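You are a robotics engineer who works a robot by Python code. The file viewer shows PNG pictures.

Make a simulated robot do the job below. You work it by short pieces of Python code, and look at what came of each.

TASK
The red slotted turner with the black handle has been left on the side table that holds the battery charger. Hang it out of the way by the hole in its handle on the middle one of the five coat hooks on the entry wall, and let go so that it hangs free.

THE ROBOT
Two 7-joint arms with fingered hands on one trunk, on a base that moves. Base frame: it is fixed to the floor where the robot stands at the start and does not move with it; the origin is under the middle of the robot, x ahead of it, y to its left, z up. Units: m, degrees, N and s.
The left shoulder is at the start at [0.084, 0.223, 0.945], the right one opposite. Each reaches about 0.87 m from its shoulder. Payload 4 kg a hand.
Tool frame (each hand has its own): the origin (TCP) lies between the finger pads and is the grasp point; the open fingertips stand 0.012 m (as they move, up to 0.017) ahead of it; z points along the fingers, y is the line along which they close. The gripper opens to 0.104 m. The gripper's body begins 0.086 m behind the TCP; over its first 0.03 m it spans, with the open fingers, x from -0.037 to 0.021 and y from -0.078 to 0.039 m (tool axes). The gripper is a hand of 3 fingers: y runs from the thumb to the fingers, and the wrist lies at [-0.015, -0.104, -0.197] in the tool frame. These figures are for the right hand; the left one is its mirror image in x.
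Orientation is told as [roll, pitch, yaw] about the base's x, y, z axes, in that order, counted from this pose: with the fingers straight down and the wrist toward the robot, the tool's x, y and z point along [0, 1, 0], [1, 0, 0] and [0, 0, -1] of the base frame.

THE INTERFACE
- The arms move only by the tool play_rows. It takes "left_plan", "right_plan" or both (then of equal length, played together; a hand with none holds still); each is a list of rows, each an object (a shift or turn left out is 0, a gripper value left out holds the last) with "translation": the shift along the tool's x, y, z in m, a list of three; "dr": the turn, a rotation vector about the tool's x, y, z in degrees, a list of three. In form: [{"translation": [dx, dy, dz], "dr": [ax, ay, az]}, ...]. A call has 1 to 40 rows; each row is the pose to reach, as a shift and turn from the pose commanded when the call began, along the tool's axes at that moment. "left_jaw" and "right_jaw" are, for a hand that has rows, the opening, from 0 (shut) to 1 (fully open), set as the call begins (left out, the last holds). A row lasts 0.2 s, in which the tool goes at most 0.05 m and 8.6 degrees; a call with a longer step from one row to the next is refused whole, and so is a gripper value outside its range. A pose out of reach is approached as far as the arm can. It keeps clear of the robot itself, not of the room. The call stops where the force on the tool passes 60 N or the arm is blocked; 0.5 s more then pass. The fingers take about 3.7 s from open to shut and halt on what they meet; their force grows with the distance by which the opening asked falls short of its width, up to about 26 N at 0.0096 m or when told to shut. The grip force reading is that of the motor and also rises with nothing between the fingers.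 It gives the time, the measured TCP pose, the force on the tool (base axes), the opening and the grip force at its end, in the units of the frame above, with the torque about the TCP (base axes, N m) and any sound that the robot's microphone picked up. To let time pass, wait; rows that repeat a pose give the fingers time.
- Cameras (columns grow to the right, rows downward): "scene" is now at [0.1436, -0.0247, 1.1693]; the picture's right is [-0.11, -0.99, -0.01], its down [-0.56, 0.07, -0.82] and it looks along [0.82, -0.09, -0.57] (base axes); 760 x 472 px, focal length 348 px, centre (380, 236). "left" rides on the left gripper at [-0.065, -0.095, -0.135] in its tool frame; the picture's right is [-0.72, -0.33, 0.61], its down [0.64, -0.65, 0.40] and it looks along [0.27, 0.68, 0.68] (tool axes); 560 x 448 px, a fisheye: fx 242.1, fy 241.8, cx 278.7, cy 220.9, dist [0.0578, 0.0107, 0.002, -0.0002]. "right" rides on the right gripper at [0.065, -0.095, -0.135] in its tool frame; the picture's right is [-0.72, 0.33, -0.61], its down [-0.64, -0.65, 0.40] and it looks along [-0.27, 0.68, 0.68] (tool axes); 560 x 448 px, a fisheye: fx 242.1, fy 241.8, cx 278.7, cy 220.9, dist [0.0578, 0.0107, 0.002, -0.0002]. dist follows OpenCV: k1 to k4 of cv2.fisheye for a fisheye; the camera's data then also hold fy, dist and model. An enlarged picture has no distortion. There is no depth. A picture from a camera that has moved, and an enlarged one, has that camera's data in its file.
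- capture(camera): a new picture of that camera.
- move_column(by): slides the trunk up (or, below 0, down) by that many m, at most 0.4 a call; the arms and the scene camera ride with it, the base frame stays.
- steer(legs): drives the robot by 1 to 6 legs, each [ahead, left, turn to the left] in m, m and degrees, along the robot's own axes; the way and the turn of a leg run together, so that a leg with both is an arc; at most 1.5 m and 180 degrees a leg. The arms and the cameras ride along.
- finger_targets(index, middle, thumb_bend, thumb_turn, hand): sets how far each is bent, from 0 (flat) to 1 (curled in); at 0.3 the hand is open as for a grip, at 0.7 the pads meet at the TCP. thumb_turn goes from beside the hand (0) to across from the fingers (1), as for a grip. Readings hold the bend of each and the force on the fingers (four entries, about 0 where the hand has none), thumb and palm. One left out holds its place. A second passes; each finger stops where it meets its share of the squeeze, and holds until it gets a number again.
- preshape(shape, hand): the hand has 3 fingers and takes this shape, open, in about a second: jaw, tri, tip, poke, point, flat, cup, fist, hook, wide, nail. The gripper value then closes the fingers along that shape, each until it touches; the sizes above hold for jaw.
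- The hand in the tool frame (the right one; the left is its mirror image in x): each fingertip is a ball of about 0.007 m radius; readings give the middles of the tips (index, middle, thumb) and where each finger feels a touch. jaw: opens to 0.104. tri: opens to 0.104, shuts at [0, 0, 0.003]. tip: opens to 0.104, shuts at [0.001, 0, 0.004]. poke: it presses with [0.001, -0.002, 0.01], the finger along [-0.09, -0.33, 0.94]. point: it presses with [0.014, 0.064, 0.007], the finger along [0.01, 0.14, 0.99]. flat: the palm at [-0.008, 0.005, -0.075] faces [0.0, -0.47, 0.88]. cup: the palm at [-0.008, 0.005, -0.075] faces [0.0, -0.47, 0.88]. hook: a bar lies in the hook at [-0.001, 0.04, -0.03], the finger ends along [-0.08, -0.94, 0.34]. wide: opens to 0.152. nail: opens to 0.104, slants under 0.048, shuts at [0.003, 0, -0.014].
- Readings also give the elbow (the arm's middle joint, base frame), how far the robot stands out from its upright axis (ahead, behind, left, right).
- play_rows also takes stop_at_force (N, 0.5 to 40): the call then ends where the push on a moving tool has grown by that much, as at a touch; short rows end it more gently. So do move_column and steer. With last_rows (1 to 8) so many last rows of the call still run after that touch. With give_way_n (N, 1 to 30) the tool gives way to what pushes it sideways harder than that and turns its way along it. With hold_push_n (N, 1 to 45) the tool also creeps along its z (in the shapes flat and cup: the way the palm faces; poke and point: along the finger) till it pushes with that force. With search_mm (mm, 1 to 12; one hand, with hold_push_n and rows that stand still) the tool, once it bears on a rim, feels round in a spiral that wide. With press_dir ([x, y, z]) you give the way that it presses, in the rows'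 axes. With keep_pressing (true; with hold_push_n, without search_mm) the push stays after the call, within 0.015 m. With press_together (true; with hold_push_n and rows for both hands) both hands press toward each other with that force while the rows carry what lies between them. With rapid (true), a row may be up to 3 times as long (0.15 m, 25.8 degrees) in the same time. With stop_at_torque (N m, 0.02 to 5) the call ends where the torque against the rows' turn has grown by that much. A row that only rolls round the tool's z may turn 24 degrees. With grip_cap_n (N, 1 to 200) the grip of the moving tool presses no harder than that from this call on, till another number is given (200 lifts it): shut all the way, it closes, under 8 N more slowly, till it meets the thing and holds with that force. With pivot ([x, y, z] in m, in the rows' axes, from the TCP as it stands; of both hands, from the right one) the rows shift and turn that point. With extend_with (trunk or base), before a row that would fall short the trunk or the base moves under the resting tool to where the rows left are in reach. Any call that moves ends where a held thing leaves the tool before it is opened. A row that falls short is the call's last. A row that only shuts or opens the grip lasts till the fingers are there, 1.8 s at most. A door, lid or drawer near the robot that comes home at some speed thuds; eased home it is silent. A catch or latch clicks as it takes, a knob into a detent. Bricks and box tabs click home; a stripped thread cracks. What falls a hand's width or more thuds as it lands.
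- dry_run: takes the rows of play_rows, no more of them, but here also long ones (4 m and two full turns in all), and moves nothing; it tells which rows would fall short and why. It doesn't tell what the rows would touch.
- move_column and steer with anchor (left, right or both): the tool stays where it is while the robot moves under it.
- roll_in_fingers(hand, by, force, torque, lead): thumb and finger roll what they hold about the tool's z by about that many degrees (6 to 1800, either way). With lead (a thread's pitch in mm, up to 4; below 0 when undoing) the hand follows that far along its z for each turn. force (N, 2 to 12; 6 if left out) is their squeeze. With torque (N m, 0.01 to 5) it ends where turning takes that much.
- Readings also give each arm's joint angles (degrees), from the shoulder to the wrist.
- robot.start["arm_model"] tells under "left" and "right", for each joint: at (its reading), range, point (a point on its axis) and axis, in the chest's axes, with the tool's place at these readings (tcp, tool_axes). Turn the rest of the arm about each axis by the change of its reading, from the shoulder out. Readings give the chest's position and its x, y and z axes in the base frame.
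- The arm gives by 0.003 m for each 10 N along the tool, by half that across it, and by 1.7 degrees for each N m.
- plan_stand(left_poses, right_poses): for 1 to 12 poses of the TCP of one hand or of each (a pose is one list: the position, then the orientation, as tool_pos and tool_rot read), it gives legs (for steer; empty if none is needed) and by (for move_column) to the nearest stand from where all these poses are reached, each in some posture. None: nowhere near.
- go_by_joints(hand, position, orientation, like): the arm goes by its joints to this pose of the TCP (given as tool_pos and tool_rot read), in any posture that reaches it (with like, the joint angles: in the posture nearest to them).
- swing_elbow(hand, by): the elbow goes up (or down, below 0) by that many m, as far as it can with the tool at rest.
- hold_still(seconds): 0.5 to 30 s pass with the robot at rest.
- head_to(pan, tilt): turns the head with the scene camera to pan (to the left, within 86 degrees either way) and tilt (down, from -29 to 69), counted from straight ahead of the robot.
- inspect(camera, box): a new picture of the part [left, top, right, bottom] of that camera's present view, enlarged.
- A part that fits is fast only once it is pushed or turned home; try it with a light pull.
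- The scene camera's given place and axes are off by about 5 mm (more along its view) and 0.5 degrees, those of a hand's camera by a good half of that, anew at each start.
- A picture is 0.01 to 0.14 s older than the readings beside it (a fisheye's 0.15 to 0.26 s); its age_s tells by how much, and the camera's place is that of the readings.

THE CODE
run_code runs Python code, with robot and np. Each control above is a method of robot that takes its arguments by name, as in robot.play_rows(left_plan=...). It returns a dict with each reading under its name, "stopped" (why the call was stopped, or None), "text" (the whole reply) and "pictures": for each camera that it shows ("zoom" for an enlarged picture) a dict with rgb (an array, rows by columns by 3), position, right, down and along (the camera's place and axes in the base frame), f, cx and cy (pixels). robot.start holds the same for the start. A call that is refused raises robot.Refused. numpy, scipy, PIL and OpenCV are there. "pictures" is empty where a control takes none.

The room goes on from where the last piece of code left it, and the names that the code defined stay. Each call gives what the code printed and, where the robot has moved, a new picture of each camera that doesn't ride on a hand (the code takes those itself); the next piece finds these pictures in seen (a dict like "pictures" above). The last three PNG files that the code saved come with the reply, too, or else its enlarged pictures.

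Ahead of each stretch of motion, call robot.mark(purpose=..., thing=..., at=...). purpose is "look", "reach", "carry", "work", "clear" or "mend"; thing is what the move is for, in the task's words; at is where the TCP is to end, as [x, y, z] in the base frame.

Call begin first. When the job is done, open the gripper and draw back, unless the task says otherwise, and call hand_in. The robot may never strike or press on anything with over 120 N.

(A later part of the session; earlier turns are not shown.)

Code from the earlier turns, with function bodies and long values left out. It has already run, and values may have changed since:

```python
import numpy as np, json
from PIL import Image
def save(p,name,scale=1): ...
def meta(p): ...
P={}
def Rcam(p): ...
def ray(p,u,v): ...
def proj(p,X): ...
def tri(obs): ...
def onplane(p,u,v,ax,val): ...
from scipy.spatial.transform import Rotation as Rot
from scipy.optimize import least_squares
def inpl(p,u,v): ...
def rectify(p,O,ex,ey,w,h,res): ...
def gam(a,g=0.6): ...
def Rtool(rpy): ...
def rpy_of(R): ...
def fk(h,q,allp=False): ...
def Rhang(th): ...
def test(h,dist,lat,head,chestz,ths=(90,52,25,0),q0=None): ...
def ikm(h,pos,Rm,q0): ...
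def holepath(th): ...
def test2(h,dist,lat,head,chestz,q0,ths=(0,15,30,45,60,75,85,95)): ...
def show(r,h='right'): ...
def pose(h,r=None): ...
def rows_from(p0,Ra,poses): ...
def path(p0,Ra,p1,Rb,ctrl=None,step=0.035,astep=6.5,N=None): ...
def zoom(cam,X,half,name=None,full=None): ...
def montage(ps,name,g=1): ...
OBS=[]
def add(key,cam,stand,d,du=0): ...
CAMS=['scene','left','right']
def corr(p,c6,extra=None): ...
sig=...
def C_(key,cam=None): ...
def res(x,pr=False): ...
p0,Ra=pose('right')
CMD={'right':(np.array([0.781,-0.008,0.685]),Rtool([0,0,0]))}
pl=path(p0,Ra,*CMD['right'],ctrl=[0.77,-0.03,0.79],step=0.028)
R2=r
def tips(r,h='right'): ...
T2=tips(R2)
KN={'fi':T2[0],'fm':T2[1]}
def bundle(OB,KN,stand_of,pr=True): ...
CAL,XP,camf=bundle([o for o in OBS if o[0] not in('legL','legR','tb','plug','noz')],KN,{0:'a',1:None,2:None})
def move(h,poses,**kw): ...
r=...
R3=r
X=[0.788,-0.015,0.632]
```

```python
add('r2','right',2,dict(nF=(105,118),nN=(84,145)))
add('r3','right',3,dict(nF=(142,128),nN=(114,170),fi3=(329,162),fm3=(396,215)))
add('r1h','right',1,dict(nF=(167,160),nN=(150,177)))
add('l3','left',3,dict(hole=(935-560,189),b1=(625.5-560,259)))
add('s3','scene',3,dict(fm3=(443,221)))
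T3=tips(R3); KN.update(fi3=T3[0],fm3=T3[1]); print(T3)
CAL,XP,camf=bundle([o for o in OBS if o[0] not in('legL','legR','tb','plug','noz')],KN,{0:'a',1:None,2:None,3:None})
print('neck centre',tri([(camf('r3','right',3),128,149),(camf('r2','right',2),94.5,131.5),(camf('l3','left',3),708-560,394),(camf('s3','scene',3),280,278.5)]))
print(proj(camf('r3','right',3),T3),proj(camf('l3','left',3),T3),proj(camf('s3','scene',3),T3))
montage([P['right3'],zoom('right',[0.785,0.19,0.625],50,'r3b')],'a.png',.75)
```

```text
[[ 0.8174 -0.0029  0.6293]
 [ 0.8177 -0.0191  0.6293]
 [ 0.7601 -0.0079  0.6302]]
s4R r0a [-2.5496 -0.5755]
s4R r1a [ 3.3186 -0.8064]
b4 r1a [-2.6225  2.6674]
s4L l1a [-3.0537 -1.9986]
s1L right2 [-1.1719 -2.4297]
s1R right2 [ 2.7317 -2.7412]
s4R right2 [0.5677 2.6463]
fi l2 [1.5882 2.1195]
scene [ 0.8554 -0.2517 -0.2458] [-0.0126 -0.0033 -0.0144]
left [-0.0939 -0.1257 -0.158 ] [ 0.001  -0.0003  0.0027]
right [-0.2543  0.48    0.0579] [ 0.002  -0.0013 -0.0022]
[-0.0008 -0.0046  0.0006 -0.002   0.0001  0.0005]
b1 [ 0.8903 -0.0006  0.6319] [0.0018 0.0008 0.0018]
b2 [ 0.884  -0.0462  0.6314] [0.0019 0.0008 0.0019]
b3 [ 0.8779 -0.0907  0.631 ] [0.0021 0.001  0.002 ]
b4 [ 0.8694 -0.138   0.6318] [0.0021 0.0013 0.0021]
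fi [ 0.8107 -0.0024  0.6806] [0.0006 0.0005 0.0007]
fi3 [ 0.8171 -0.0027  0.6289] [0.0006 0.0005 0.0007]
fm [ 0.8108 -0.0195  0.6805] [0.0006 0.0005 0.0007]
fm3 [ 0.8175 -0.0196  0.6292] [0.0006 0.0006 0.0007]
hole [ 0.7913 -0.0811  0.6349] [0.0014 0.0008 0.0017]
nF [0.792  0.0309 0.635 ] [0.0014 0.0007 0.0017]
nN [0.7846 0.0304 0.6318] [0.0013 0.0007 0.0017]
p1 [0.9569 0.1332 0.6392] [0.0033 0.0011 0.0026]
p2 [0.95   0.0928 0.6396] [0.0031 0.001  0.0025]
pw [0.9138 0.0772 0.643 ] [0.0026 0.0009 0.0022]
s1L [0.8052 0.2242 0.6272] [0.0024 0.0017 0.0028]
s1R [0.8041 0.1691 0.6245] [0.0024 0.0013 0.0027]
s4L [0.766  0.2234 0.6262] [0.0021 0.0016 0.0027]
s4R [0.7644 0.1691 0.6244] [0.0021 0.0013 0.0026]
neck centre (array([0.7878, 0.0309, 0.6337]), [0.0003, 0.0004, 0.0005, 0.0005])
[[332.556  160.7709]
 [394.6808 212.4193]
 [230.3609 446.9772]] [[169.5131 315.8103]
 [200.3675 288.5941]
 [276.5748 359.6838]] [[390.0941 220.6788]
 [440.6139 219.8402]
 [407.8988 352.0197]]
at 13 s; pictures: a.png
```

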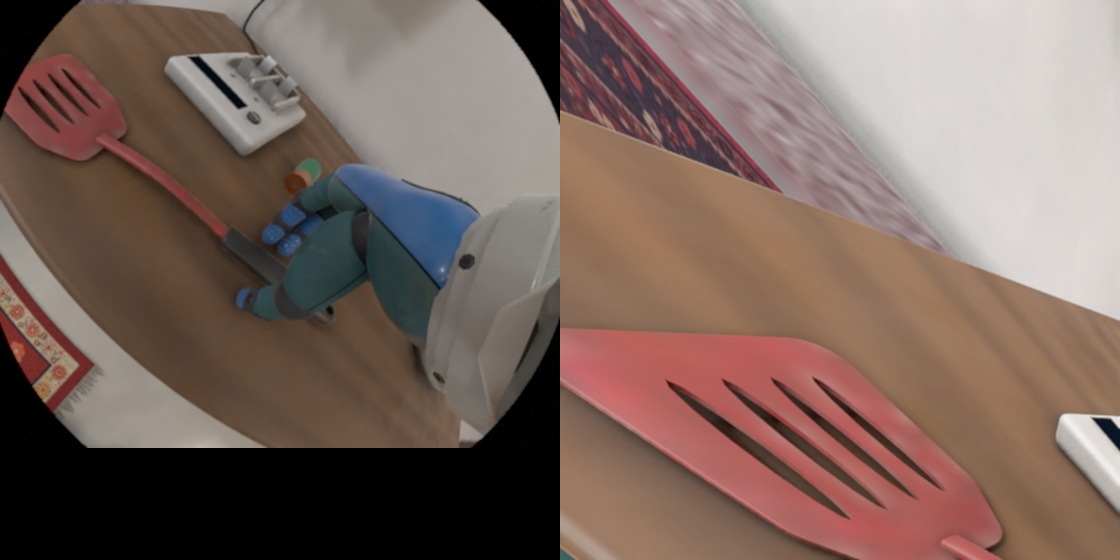

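```python
robot.mark(purpose='reach',thing='red slotted turner',at=[0.7885,-0.008,0.635])
g=(np.array([0.7885,-0.008,0.6355]),Rtool([0,0,0]))
r=move('right',[g]*8,right_jaw=0.0); R4=r
for c in CAMS:
    P[c+'4']=robot.capture(camera=c)['pictures'][c]; P[c+'4']['cam']=c
montage([P['right4'],zoom('right',[0.788,-0.02,0.632],68,'r4')],'a.png',.75)
montage([zoom('left',X,47,'l4'),zoom('scene',X,55,'s4')],'b.png',.75)
```

```text
t 15.2 stopped: None
   tool_pos [0.7891, -0.0077, 0.6342]
   tool_rot [0.1, 0.0, -0.1]
   force [-1.1, 0.0, -0.4]
   moment [0.05, 0.0, 0.02]
   gripper_width 0.0137
   grip_force 26.7
   finger forces [17.8, 7.7, 0.1, 0.1, 25.4, 0.1]
   fingertips [[0.0082, 0.0127, 0.0036], [-0.0105, 0.0166, 0.0027], [-0.0029, -0.0154, 0.0036]]
   joint angles [51.3, 17.0, -42.8, 82.1, 18.4, -82.9, 52.1]
   elbow [0.4812, -0.2578, 0.7652]
   {"right joints allow a turn about the tool's z of": [80.0, -110.0], 'trunk travel left (down, up)': [-0.355, 0.585], 'robot x, y, heading': [0.1314, -0.0026, 0.0], 'stands out': [0.712, 0.343, 0.541, 0.341], 'chest position': [0.1348, -0.0106, 0.942], 'head pan, tilt': [-0.1, 40.0]}
   {'right_mean force': [0.18, 0.02, 0.05], 'right_touch': [[0.0064, 0.0095, 0.0041], [-0.011, 0.0118, 0.0029], [-0.0031, -0.0117, 0.003]], "right joints allow a turn about the tool's z of": [80.0, -110.0]}
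at 15 s; pictures: scene, a.png, b.png
```

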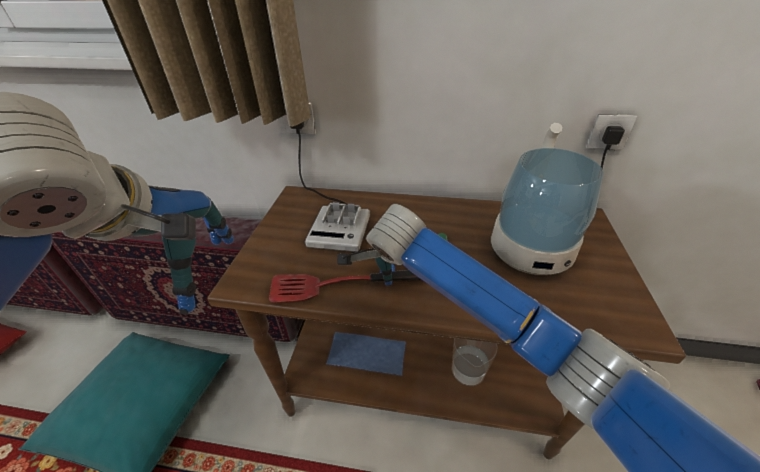

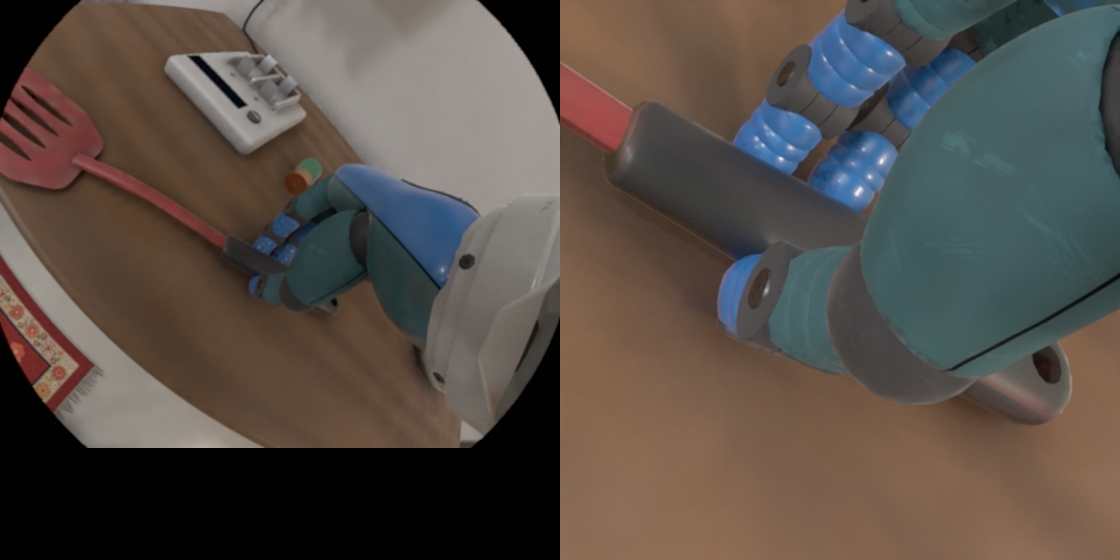

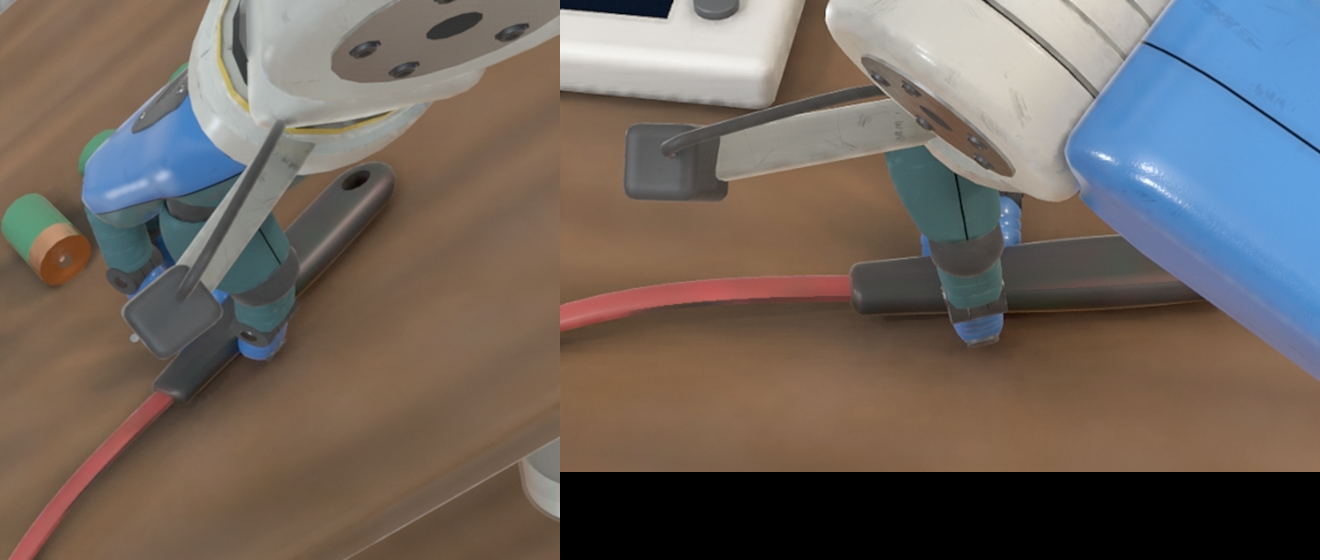

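```python
robot.mark(purpose='carry',thing='red slotted turner',at=[0.74,-0.05,0.76])
r=move('right',path(*CMD['right'],[0.74,-0.05,0.76],Rtool([0,0,0]),ctrl=[0.7885,-0.008,0.73],step=0.018)); R5=r
for c in CAMS:
    P[c+'5']=robot.capture(camera=c)['pictures'][c]; P[c+'5']['cam']=c
p,R=pose('right'); X=p+R@[-0.03,0.004,0.002]
montage([P['right5'],zoom('right',p+R@[-0.012,0,0.002],68,'r5')],'a.png',.75)
montage([P['left5'],zoom('left',X,60,'l5')],'b.png',.75)
```

```text
t 17.1 stopped: stopped in row 8 (right hand): the held thing left the tool; the commanded pose is now the measured one
   tool_pos [0.7647, -0.0294, 0.7359]
   tool_rot [0.1, 0.0, -0.1]
   force [-0.4, -0.1, 0.0]
   moment [0.01, 0.01, 0.02]
   gripper_width 0.0001
   grip_force 2.6
   finger forces [0.0, 0.1, 0.1, 0.1, 0.1, 0.1]
   fingertips [[0.0073, 0.004, 0.0036], [-0.011, 0.006, 0.0044], [-0.002, 0.0031, -0.0013]]
   joint angles [55.3, 21.2, -36.4, 94.9, 24.0, -97.6, 50.6]
   elbow [0.4942, -0.2744, 0.7972]
   {"right joints allow a turn about the tool's z of": [110.0, -140.0], 'trunk travel left (down, up)': [-0.355, 0.585], 'robot x, y, heading': [0.1314, -0.0026, 0.0], 'stands out': [0.68, 0.343, 0.541, 0.357], 'chest position': [0.1349, -0.0107, 0.942], 'head pan, tilt': [-0.1, 40.0], 'stopped in row 8 (right hand)': 'the held thing left the tool; the commanded pose is now the measured one'}
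   {"right joints allow a turn about the tool's z of": [110.0, -140.0]}
at 17 s; pictures: scene, a.png, b.png
```

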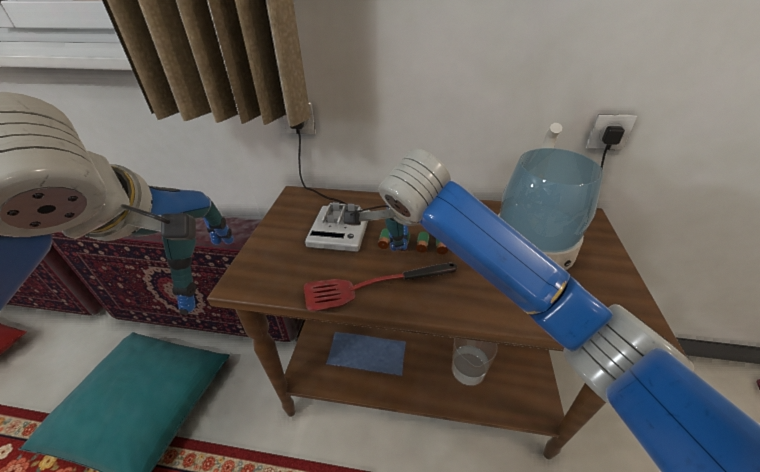

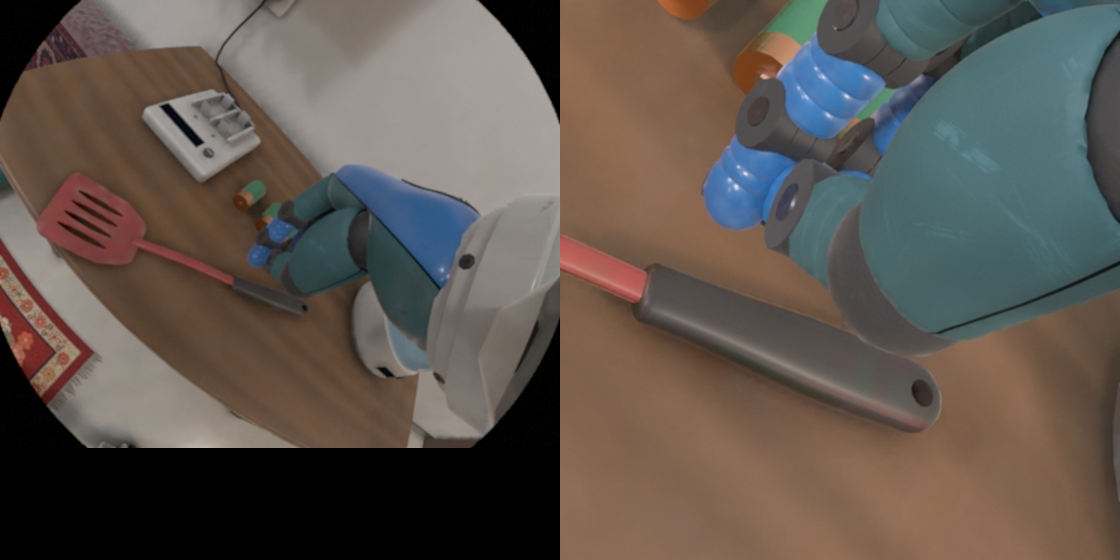

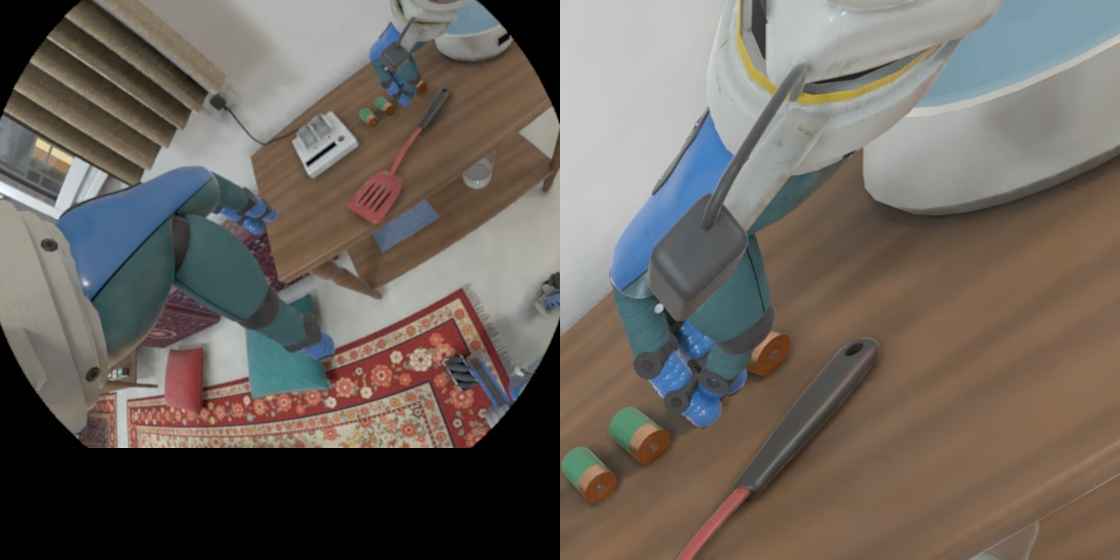

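```python
print(R5['text'][:300]); print([k for k in R5 if 'sound' in k or 'hear' in k])
def crop(p,box,sc):
    im=Image.fromarray(np.asarray(p['rgb']).astype(np.uint8)).crop(box); return np.array(im.resize((im.width*sc,im.height*sc),Image.BICUBIC))
montage([crop(P['right3'],(0,40,160,200),4),crop(P['right4'],(0,40,160,200),4)],'a.png',.75)
montage([crop(P['left3'],(300,90,460,250),4),crop(P['left4'],(300,90,460,250),4)],'b.png',.75)
montage([crop(P['scene3'],(260,250,380,320),6),crop(P['scene4'],(260,250,380,320),6)],'c.png',.75)
```

```text
clock: 17.1
left_tool_pos: [0.5826, 0.2171, 0.8641]
left_tool_rot: [0.4, 0.1, 0.0]
left_force: [0.3, -0.9, -0.6]
left_moment: [-0.02, 0.01, 0.01]
left_gripper_width: 0.1039
left_grip_force: 0.1
left_shape: jaw
left_bend: [0.3, 0.3, 0.3, 0.97]
left_finger forces: [0.0, 0.1, 0.0, 0.0, 0.0, 0.1]
left_f
[]
at 17 s; pictures: a.png, b.png, c.png
```

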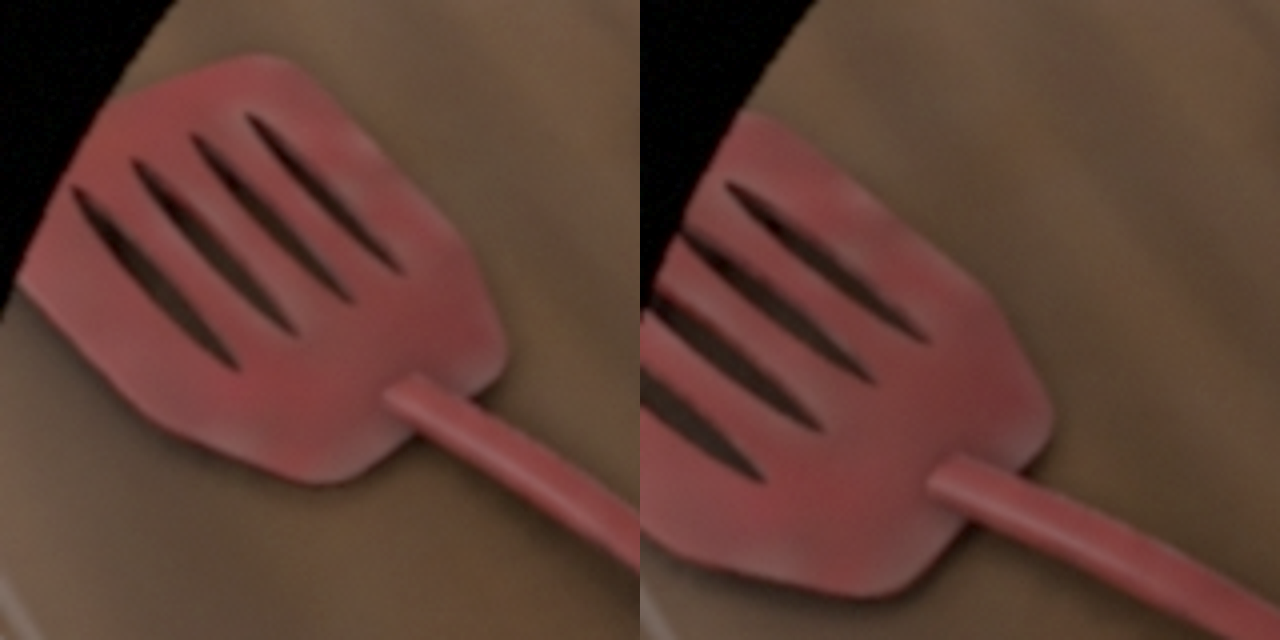

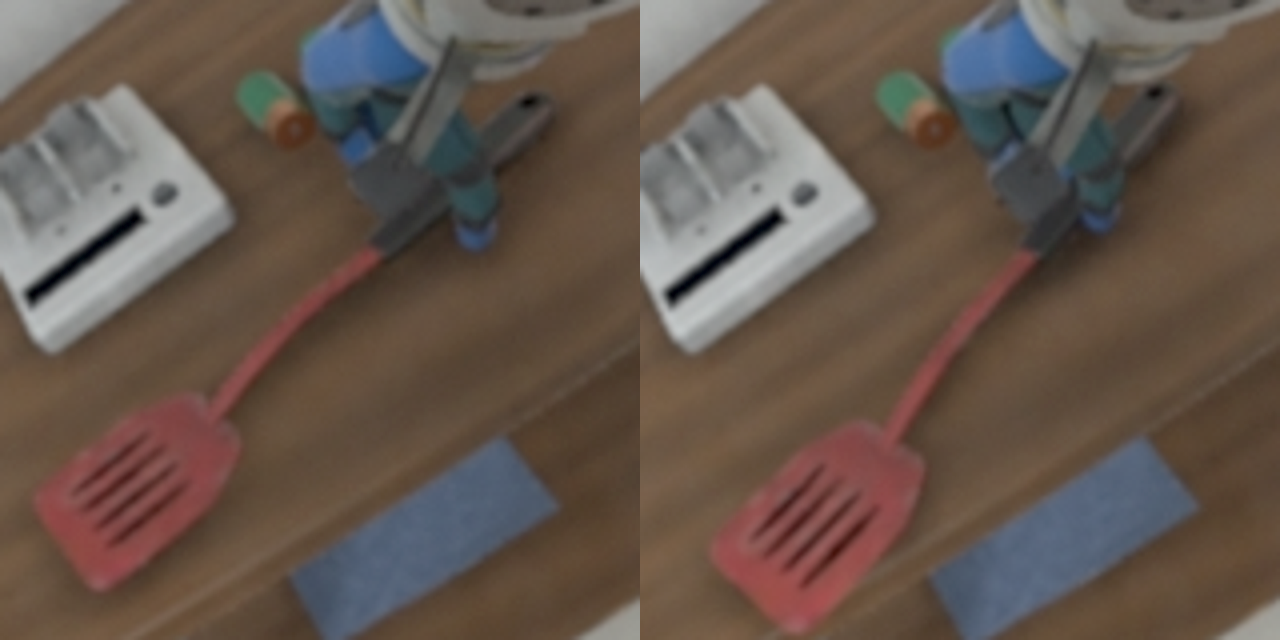

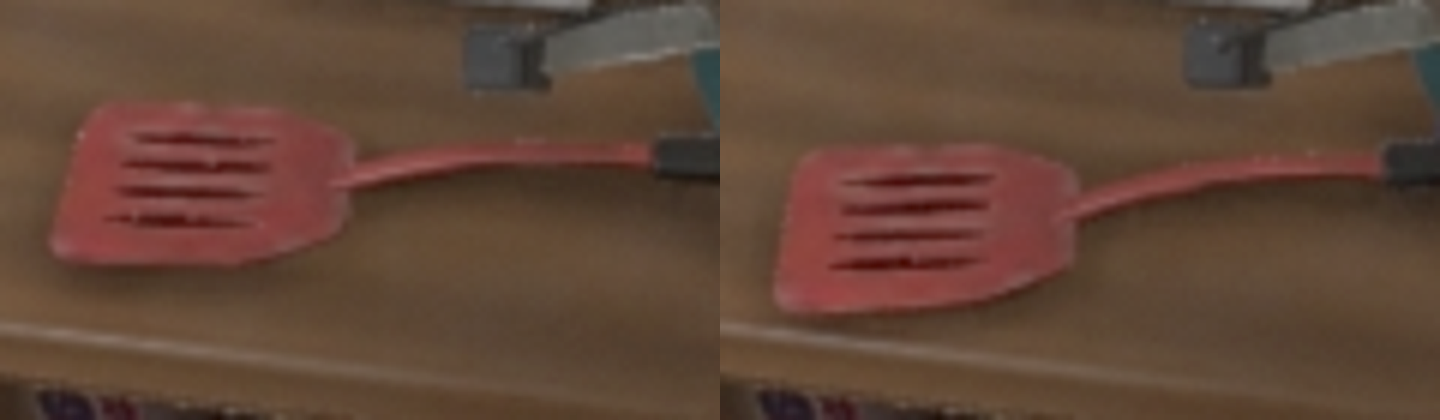

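```python
X=[0.8,-0.09,0.632]
montage([zoom('scene',X,50,'s5')],'a.png',.75)
montage([zoom('right',[0.79,-0.04,0.632],40,'r5n'),zoom('left',[0.79,-0.06,0.632],45,'l5n')],'b.png',.75)
montage([zoom('right',[0.74,0.11,0.625],55,'r5b'),zoom('left',[0.74,0.11,0.625],45,'l5b')],'c.png',.75)
```

```text
at 17 s; pictures: a.png, b.png, c.png
```

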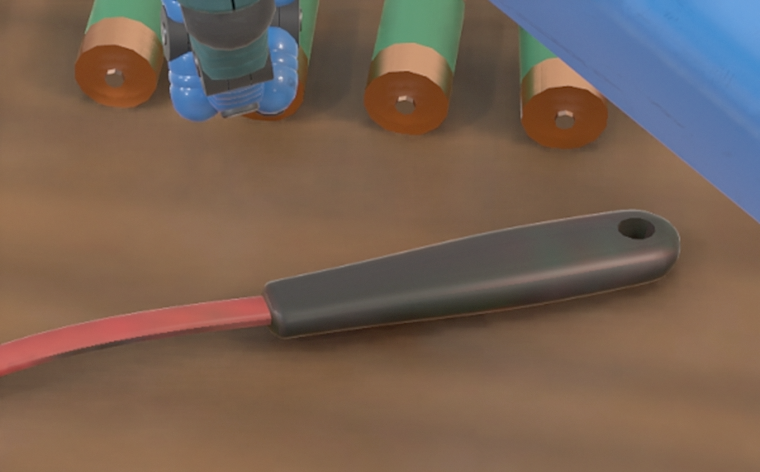

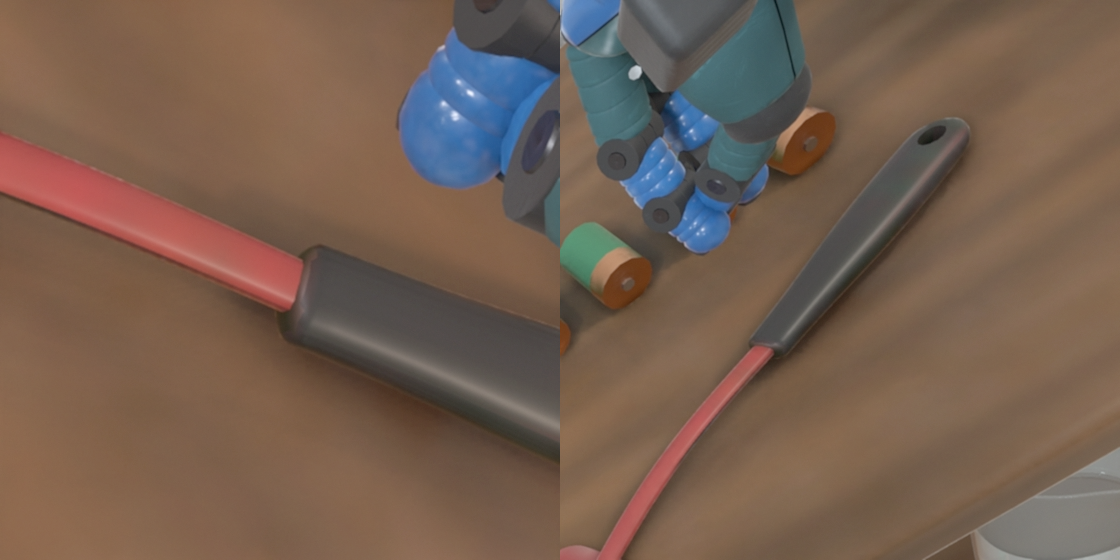

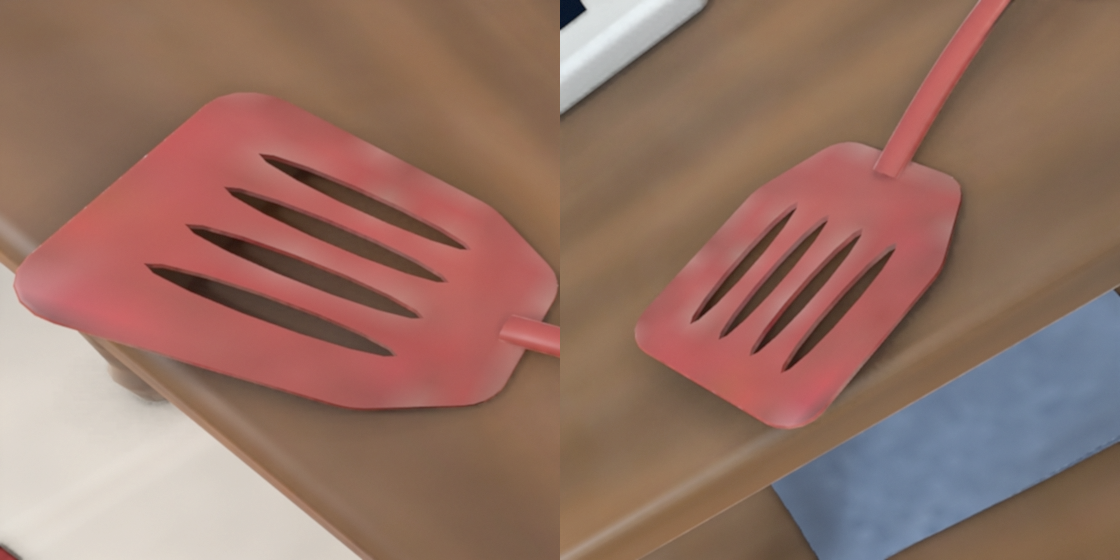

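```python
add('s5','scene',5,dict(hole5=(636.5,228.5),b1=(114.5,77),b3=(405,105),b4=(565.5,120),nF5=(263,295),nN5=(271,324)))
add('r5n','right',5,dict(nF5=(304,259),nN5=(285,312)))
add('r5','right',5,dict(hole5=(922.5-560,393.5)))
add('l5n','left',5,dict(hole5=(932,135),b2=(628,284),b4=(811,144),nF5=(753,346),nN5=(773,356)),560)
add('l5','left',5,dict(b1=(599,487)),560)
add('right5','right',5,dict(pw=(209,152.5),b1=(241,202.5)))
add('r5b','right',5,dict(s1L5=(259,154),s1R5=(469,249),s4L5=(143,264),s4R5=(396,355),sJ5=(503,328)))
add('l5b','left',5,dict(s1L5=(690,323),s1R5=(797,203),s4L5=(784,373),s4R5=(896,243),sJ5=(885,172)),560)
CAL,XP,camf=bundle([o for o in OBS if o[0] not in('legL','legR','tb','plug','noz')],KN,{0:'a',1:None,2:None,3:None,5:None})
```

```text
s4R r0a [-2.525  -0.6669]
s4R r1a [ 3.5626 -0.8982]
b4 r1a [-2.5354  2.9358]
s4L l1a [-2.7273 -2.3044]
s4R s1a [-1.9958  1.5381]
s1L right2 [-1.2421 -2.658 ]
s1R right2 [ 2.6988 -2.8777]
s4R right2 [0.4795 2.4762]
fi l2 [1.2167 2.9043]
fm l2 [0.7527 2.5768]
scene [ 0.8345 -0.3465 -0.2471] [-0.0113 -0.0036 -0.0128]
left [-0.0286  0.0265 -0.1467] [-0.0002 -0.0001  0.0023]
right [-0.1156  0.4599  0.0229] [ 0.0019 -0.001  -0.0017]
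[-0.0008 -0.0045  0.0007 -0.0016 -0.      0.0002]
b1 [ 0.8889 -0.0007  0.6333] [0.0017 0.0008 0.0017]
b2 [ 0.8819 -0.0461  0.6333] [0.0017 0.0008 0.0017]
b3 [ 0.8753 -0.09    0.6333] [0.0019 0.001  0.0019]
b4 [ 0.8677 -0.1377  0.6333] [0.0018 0.0012 0.0018]
fi [ 0.8106 -0.0025  0.6806] [0.0006 0.0005 0.0007]
fi3 [ 0.8171 -0.0026  0.6289] [0.0006 0.0005 0.0007]
fm [ 0.8108 -0.0196  0.6805] [0.0006 0.0005 0.0007]
fm3 [ 0.8175 -0.0196  0.6291] [0.0006 0.0005 0.0007]
hole [ 0.7901 -0.0809  0.6364] [0.0014 0.0008 0.0016]
hole5 [ 0.8182 -0.1514  0.6352] [0.0016 0.0012 0.0018]
nF [0.7917 0.0309 0.6353] [0.0013 0.0007 0.0017]
nF5 [ 0.7933 -0.0424  0.6344] [0.0015 0.0008 0.0018]
nN [0.7843 0.0304 0.6322] [0.0013 0.0007 0.0017]
nN5 [ 0.7848 -0.0446  0.6315] [0.0015 0.0008 0.0018]
p1 [0.9549 0.1327 0.6406] [0.0031 0.0011 0.0025]
p2 [0.948  0.0924 0.6411] [0.003  0.001  0.0024]
pw [0.912  0.0768 0.6443] [0.0024 0.0008 0.0021]
s1L [0.8045 0.2234 0.6281] [0.0024 0.0016 0.0027]
s1L5 [0.7579 0.1454 0.6299] [0.0017 0.0011 0.0026]
s1R [0.8035 0.1685 0.6254] [0.0023 0.0013 0.0026]
s1R5 [0.772  0.0926 0.6254] [0.0018 0.0009 0.0028]
s4L [0.7654 0.2226 0.627 ] [0.0021 0.0016 0.0026]
s4L5 [0.7197 0.1349 0.6303] [0.0015 0.0011 0.0025]
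s4R [0.764  0.1685 0.6252] [0.002  0.0013 0.0025]
s4R5 [0.7345 0.0821 0.6255] [0.0015 0.0009 0.0026]
sJ5 [0.7569 0.0678 0.6278] [0.0017 0.0009 0.0027]
at 17 s; pictures: none, as the robot has not moved
```

```python
hole5=XP['hole5']; neck5=(XP['nF5']+XP['nN5'])/2; bl5=(XP['s1L5']+XP['s4L5'])/2
ex=bl5-hole5; ex[2]=0; ex/=np.linalg.norm(ex); yaw=np.degrees(np.arctan2(-ex[0],ex[1])); print(yaw,(neck5-hole5)@ex,np.cross(ex,neck5-hole5))
# turner frame: origin top of hole, x to the blade (level as it lies), z down
RT5=Rtool([0,0,yaw]); M={k:RT5.T@(XP[k+'5']-hole5) for k in('hole','nF','nN','s1L','s1R','s4L','s4R','sJ')}
for k in M: print(k,M[k])
Rg=RT5@Rot.from_euler('y',-7,degrees=True).as_matrix(); print(Rg,rpy_of(Rg))
c=hole5+ex*0.092; c[2]=0.6318
pg=c-Rg@[-0.001,0,0.0035]+[-0.0006,0,0.0012]; print(pg)
CMD['right']=pose('right',R5)
robot.mark(purpose='mend',thing='red slotted turner',at=pg.tolist())
pl=path(*CMD['right'],pg+[0,0,0.03],Rg,ctrl=pg+[0,0,0.08],N=9)+path(pg+[0,0,0.03],Rg,pg,Rg,N=6)
print(robot.dry_run(right_plan=rows_from(*CMD['right'],pl))['text'])
r=move('right',pl,right_jaw=0.42); R6=r
for c_ in CAMS:
    P[c_+'6']=robot.capture(camera=c_)['pictures'][c_]; P[c_+'6']['cam']=c_
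def handzoom(tag):
    for nm,b in(('n',[205,205,355,355]),('b',[0,40,160,200])):
        p=robot.inspect(camera='right',box=b)['pictures']['zoom']; p['cam']='right'; P['r'+tag+nm]=p
    return [P['r'+tag+'n'],P['r'+tag+'b']]
montage(handzoom('6'),'a.png',.75)
montage([zoom('left',c,45,'l6'),zoom('scene',c,50,'s6')],'b.png',.75)
print((tips(R6)-hole5)@RT5)
```

```text
15.236241270687419 0.11179854358814653 [-0.0022 -0.0006 -0.0002]
hole [0. 0. 0.]
nF [0.1118 0.0046 0.0008]
nN [ 0.1118 -0.0042  0.0038]
s1L [0.3022 0.0198 0.0053]
s1R [0.2476 0.0195 0.0098]
s4L [ 0.3022 -0.0198  0.0049]
s4R [ 0.2473 -0.0194  0.0097]
sJ [ 0.2276 -0.0016  0.0075]
[[-0.2608  0.9649  0.032 ]
 [ 0.9577  0.2628 -0.1176]
 [-0.1219  0.     -0.9925]] [-7.      0.     15.2362]
[ 0.7931 -0.0613  0.6364]
every row is in reach
right fingertips at the last pose, as now bent (base frame): [[0.794, -0.053, 0.631], [0.8, -0.07, 0.633], [0.795, -0.062, 0.637]]
t 21.3 stopped: None
   tool_pos [0.7915, -0.0608, 0.6361]
   tool_rot [-6.9, 0.0, 15.0]
   force [-0.3, 0.0, 0.3]
   moment [0.0, 0.0, 0.04]
   gripper_width 0.0424
   grip_force 0.0
   finger forces [0.0, 0.0, 0.0, 0.0, 0.0, 0.0]
   fingertips [[0.0058, 0.0293, 0.004], [-0.0115, 0.0292, 0.004], [-0.0001, -0.03, 0.0032]]
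   joint angles [48.9, 24.5, -41.4, 86.9, 24.7, -78.7, 33.2]
   elbow [0.4739, -0.304, 0.7716]
   {"right joints allow a turn about the tool's z of": [110.0, -100.0], 'trunk travel left (down, up)': [-0.355, 0.585], 'robot x, y, heading': [0.1314, -0.0026, 0.0], 'stands out': [0.725, 0.343, 0.541, 0.387], 'chest position': [0.1348, -0.0108, 0.942], 'head pan, tilt': [-0.1, 40.0]}
   {"right joints allow a turn about the tool's z of": [110.0, -100.0]}
[[ 0.0996  0.0274  0.0038]
 [ 0.0824  0.0272  0.0017]
 [ 0.0941 -0.032   0.0023]]
at 21 s; pictures: scene, a.png, b.png
```

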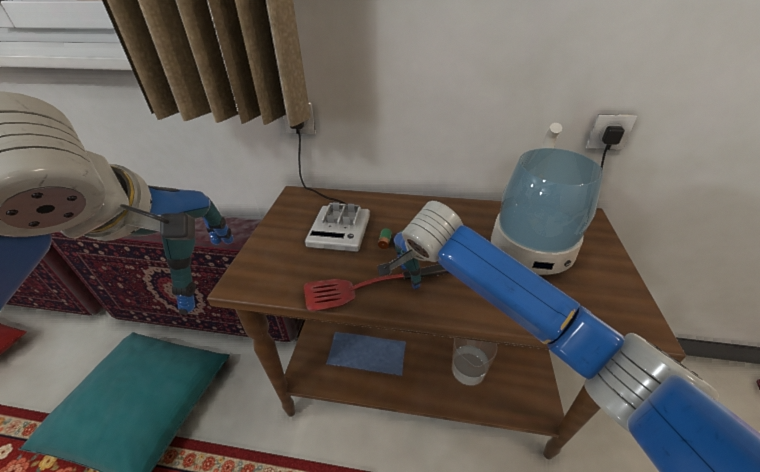

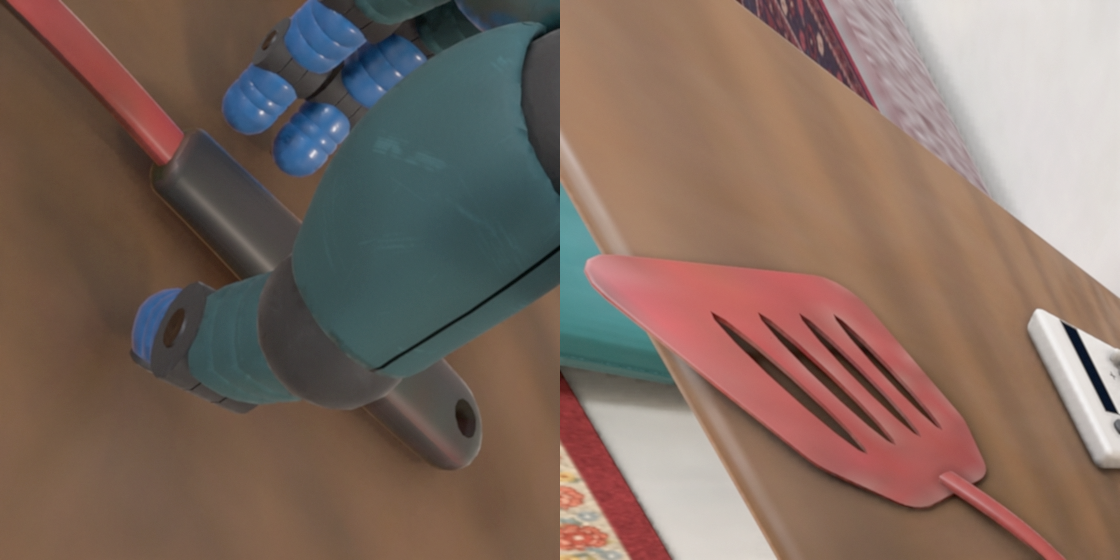

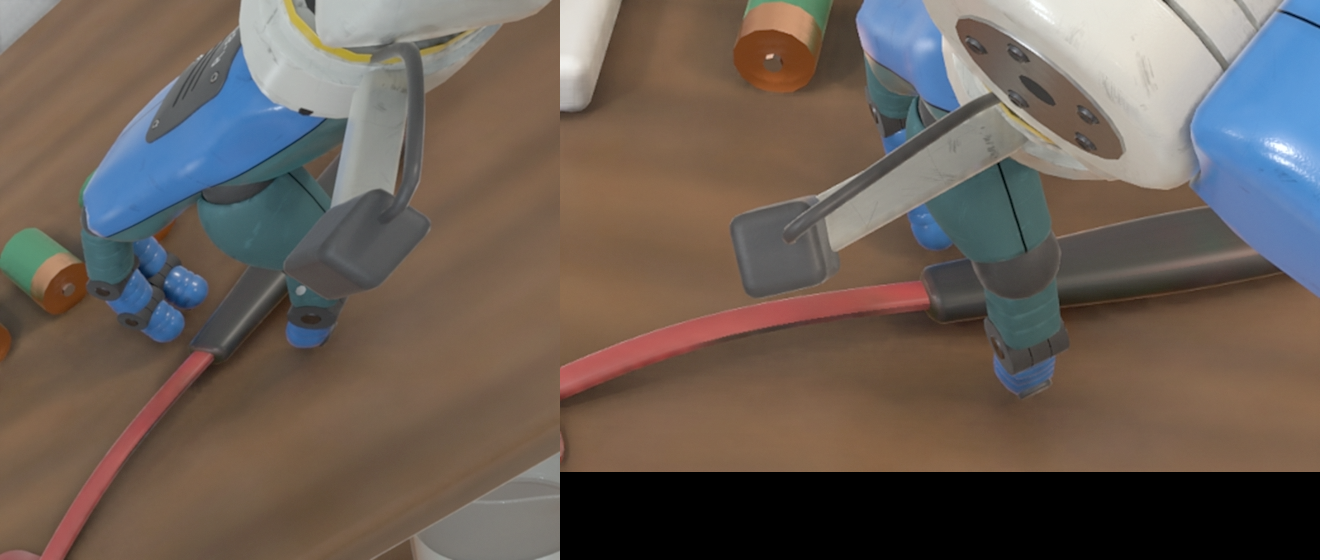

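```python
add('r6n','right',6,dict(hole5=(465,419),nF5=(185,137),nN5=(159,168),fi6=(249,107),fm6=(299,149)))
add('r6b','right',6,dict(s1L5=(833,314),s1R5=(941,427),s4L5=(710,312),s4R5=(868,454),sJ5=(942,477)),560)
add('l6','left',6,dict(b2=(68,289),nF5=(193,351),nN5=(214,361),fi6=(165,323),fm6=(190,290)))
add('s6','scene',6,dict(b1=(773,61),nF5=(921,280),nN5=(928,309),fi6=(933,229)),560)
T6=tips(R6); KN.update(fi6=T6[0],fm6=T6[1])
CAL,XP,camf=bundle([o for o in OBS if o[0] not in('legL','legR','tb','plug','noz')],KN,{0:'a',1:None,2:None,3:None,5:None,6:None})
hole5=XP['hole5']; bl5=(XP['s1L5']+XP['s4L5'])/2
ex=bl5-hole5; ex[2]=0; ex/=np.linalg.norm(ex); yaw=np.degrees(np.arctan2(-ex[0],ex[1]))
RT5=Rtool([0,0,yaw]); M={k:RT5.T@(XP[k+'5']-hole5) for k in('hole','nF','nN','s1L','s1R','s4L','s4R','sJ')}
for k in M: print(k,M[k])
print((np.array([XP['fi6'],XP['fm6'],T6[2]])-hole5)@RT5)
```

```text
s4R r0a [-2.6117 -0.6891]
s4R r1a [ 3.5541 -0.8895]
b4 r1a [-2.5573  2.9567]
s4L l1a [-2.647  -2.2582]
s1L right2 [-1.1359 -2.7029]
s1R right2 [ 2.7135 -3.    ]
fi l2 [1.8716 1.9577]
fi6 l6 [1.5392 3.8588]
fi6 s6 [ 2.63   -3.7309]
scene [ 0.8288 -0.3919 -0.2185] [-0.0106 -0.0036 -0.0141]
left [-0.0301 -0.062  -0.1022] [-0.      0.      0.0024]
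right [-0.0802  0.4254  0.0493] [ 0.0022 -0.0009 -0.001 ]
[-0.0003 -0.0046  0.0008 -0.002   0.     -0.0001]
b1 [ 0.8908 -0.0007  0.6315] [0.0014 0.0006 0.0013]
b2 [ 0.8839 -0.0463  0.6312] [0.0013 0.0006 0.0013]
b3 [ 0.8772 -0.0905  0.6312] [0.0016 0.0007 0.0015]
b4 [ 0.8697 -0.1384  0.6311] [0.0015 0.0009 0.0015]
fi [ 0.8107 -0.0023  0.6805] [0.0006 0.0005 0.0007]
fi3 [ 0.8172 -0.0026  0.6289] [0.0006 0.0005 0.0007]
fi6 [ 0.8179 -0.0481  0.6313] [0.0006 0.0005 0.0006]
fm [ 0.8109 -0.0195  0.6804] [0.0006 0.0005 0.0006]
fm3 [ 0.8176 -0.0195  0.6291] [0.0006 0.0005 0.0006]
fm6 [ 0.8227 -0.065   0.6336] [0.0007 0.0005 0.0006]
hole [ 0.7916 -0.0813  0.6345] [0.0011 0.0006 0.0012]
hole5 [ 0.8203 -0.1523  0.6326] [0.0013 0.0009 0.0013]
nF [0.7924 0.0307 0.6346] [0.0011 0.0006 0.0014]
nF5 [ 0.7953 -0.0427  0.6318] [0.0011 0.0006 0.0012]
nN [0.785  0.0301 0.6314] [0.0011 0.0006 0.0014]
nN5 [ 0.7865 -0.0447  0.629 ] [0.0011 0.0006 0.0012]
p1 [0.9569 0.1333 0.6391] [0.0028 0.001  0.0021]
p2 [0.95   0.0928 0.6395] [0.0027 0.0009 0.002 ]
pw [0.9138 0.0771 0.6428] [0.0021 0.0008 0.0018]
s1L [0.8058 0.2244 0.6266] [0.0021 0.0015 0.0023]
s1L5 [0.7592 0.1462 0.6285] [0.0013 0.001  0.0017]
s1R [0.8048 0.1692 0.6238] [0.0021 0.0012 0.0023]
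s1R5 [0.7729 0.0932 0.6249] [0.0013 0.0008 0.0018]
s4L [0.7666 0.2235 0.6256] [0.0018 0.0015 0.0022]
s4L5 [0.7211 0.1358 0.6283] [0.0011 0.0009 0.0016]
s4R [0.7651 0.1692 0.6236] [0.0018 0.0012 0.0022]
s4R5 [0.7359 0.0827 0.6237] [0.0012 0.0008 0.0017]
sJ5 [0.7585 0.0682 0.6249] [0.0013 0.0007 0.0019]
hole [0. 0. 0.]
nF [0.1123 0.0048 0.0008]
nN [ 0.1127 -0.0042  0.0036]
s1L [0.304  0.0197 0.0041]
s1R [0.2493 0.019  0.0077]
s4L [ 0.3041 -0.0197  0.0043]
s4R [ 0.2489 -0.0195  0.0089]
sJ [ 0.229  -0.0015  0.0077]
[[ 0.1011  0.0252  0.0013]
 [ 0.0836  0.0253 -0.001 ]
 [ 0.0955 -0.0337 -0.0003]]
at 21 s; pictures: none, as the robot has not moved
```

```python
p1=CMD['right'][0]+RT5@[-0.002,0.0035,0.003]
p2=p1+[0,0,-0.007]
robot.mark(purpose='mend',thing='red slotted turner',at=p1.tolist())
r=move('right',path(*CMD['right'],p1,Rg,N=3)+[(p1+(p2-p1)*i/9,Rg) for i in range(1,10)],stop_at_force=2); R7=r
print(tips(r)); print((tips(r)-hole5)@RT5)
```

```text
t 23.2 stopped: stopped in row 7 (right hand): the force on the tool changed by as much as was asked; the commanded pose now lies on the row's line, as far along as the tool got
   tool_pos [0.795, -0.0612, 0.6322]
   tool_rot [-6.9, 0.0, 15.0]
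   force [-0.3, -0.5, -0.1]
   moment [0.0, 0.01, 0.04]
   gripper_width 0.0421
   grip_force 0.0
   finger forces [0.0, 0.1, 0.0, 0.1, 0.0, 0.0]
   fingertips [[0.0058, 0.0293, 0.004], [-0.0115, 0.0292, 0.004], [-0.0001, -0.03, 0.0032]]
   joint angles [49.1, 24.3, -41.3, 85.7, 24.7, -77.9, 32.8]
   elbow [0.4722, -0.2985, 0.7696]
   {"right joints allow a turn about the tool's z of": [100.0, -100.0], 'trunk travel left (down, up)': [-0.355, 0.585], 'robot x, y, heading': [0.1314, -0.0026, 0.0], 'stands out': [0.728, 0.343, 0.541, 0.386], 'chest position': [0.1346, -0.0109, 0.9419], 'head pan, tilt': [-0.1, 40.0], 'stopped in row 7 (right hand)': "the force on the tool changed by as much as was asked; the commanded pose now lies on the row's line, as far along as the tool got"}
   {"right joints allow a turn about the tool's z of": [100.0, -100.0]}
[[ 0.8219 -0.0485  0.6275]
 [ 0.8263 -0.0651  0.6296]
 [ 0.7661 -0.0694  0.629 ]]
[[ 0.0997  0.0289  0.0051]
 [ 0.0825  0.0287  0.003 ]
 [ 0.0942 -0.0304  0.0036]]
at 23 s; pictures: scene
```

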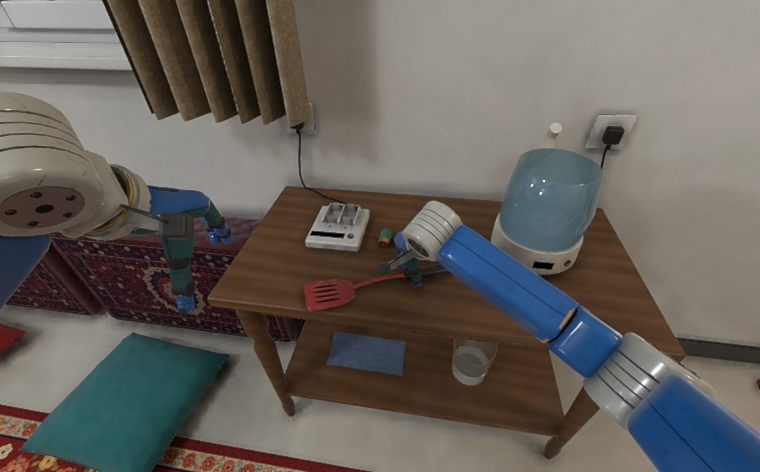

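```python
robot.mark(purpose='mend',thing='red slotted turner',at=CMD['right'][0].tolist())
g=(CMD['right'][0]+[0,0,0.0003],CMD['right'][1])
r=move('right',[g]*7,right_jaw=0.0,grip_cap_n=16); R8=r
print((tips(r)-hole5)@RT5, r['right_bend'])
montage(handzoom('8'),'a.png',.75)
montage([zoom('left',c,45,'l8'),zoom('scene',c,50,'s8')],'b.png',.75)
```

```text
t 25.9 stopped: None
   tool_pos [0.7951, -0.0609, 0.6323]
   tool_rot [-6.9, 0.0, 15.1]
   force [0.4, -0.9, 0.7]
   moment [0.02, 0.0, 0.0]
   gripper_width 0.0101
   grip_force 15.8
   finger forces [9.2, 7.6, 0.1, 0.1, 16.9, 0.1]
   fingertips [[0.0059, 0.0118, 0.0045], [-0.0115, 0.0134, 0.0054], [0.0005, -0.0162, 0.0032]]
   joint angles [49.1, 24.3, -41.3, 85.7, 24.7, -77.9, 32.8]
   elbow [0.4722, -0.2985, 0.7696]
   {"right joints allow a turn about the tool's z of": [100.0, -100.0], 'trunk travel left (down, up)': [-0.355, 0.585], 'robot x, y, heading': [0.1314, -0.0026, 0.0], 'stands out': [0.717, 0.343, 0.541, 0.386], 'chest position': [0.1347, -0.0108, 0.942], 'head pan, tilt': [-0.1, 40.0]}
   {'right_mean force': [-0.03, 0.24, 0.89], 'right_touch': [[0.0052, 0.0082, 0.0044], [-0.0116, 0.0078, 0.0048], [-0.0006, -0.0118, 0.0038]], "right joints allow a turn about the tool's z of": [100.0, -100.0]}
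[[ 0.1001  0.0116  0.0055]
 [ 0.0827  0.0131  0.0043]
 [ 0.095  -0.0164  0.0035]] [0.66, 0.65, 0.65, 1.0]
at 26 s; pictures: scene, a.png, b.png
```

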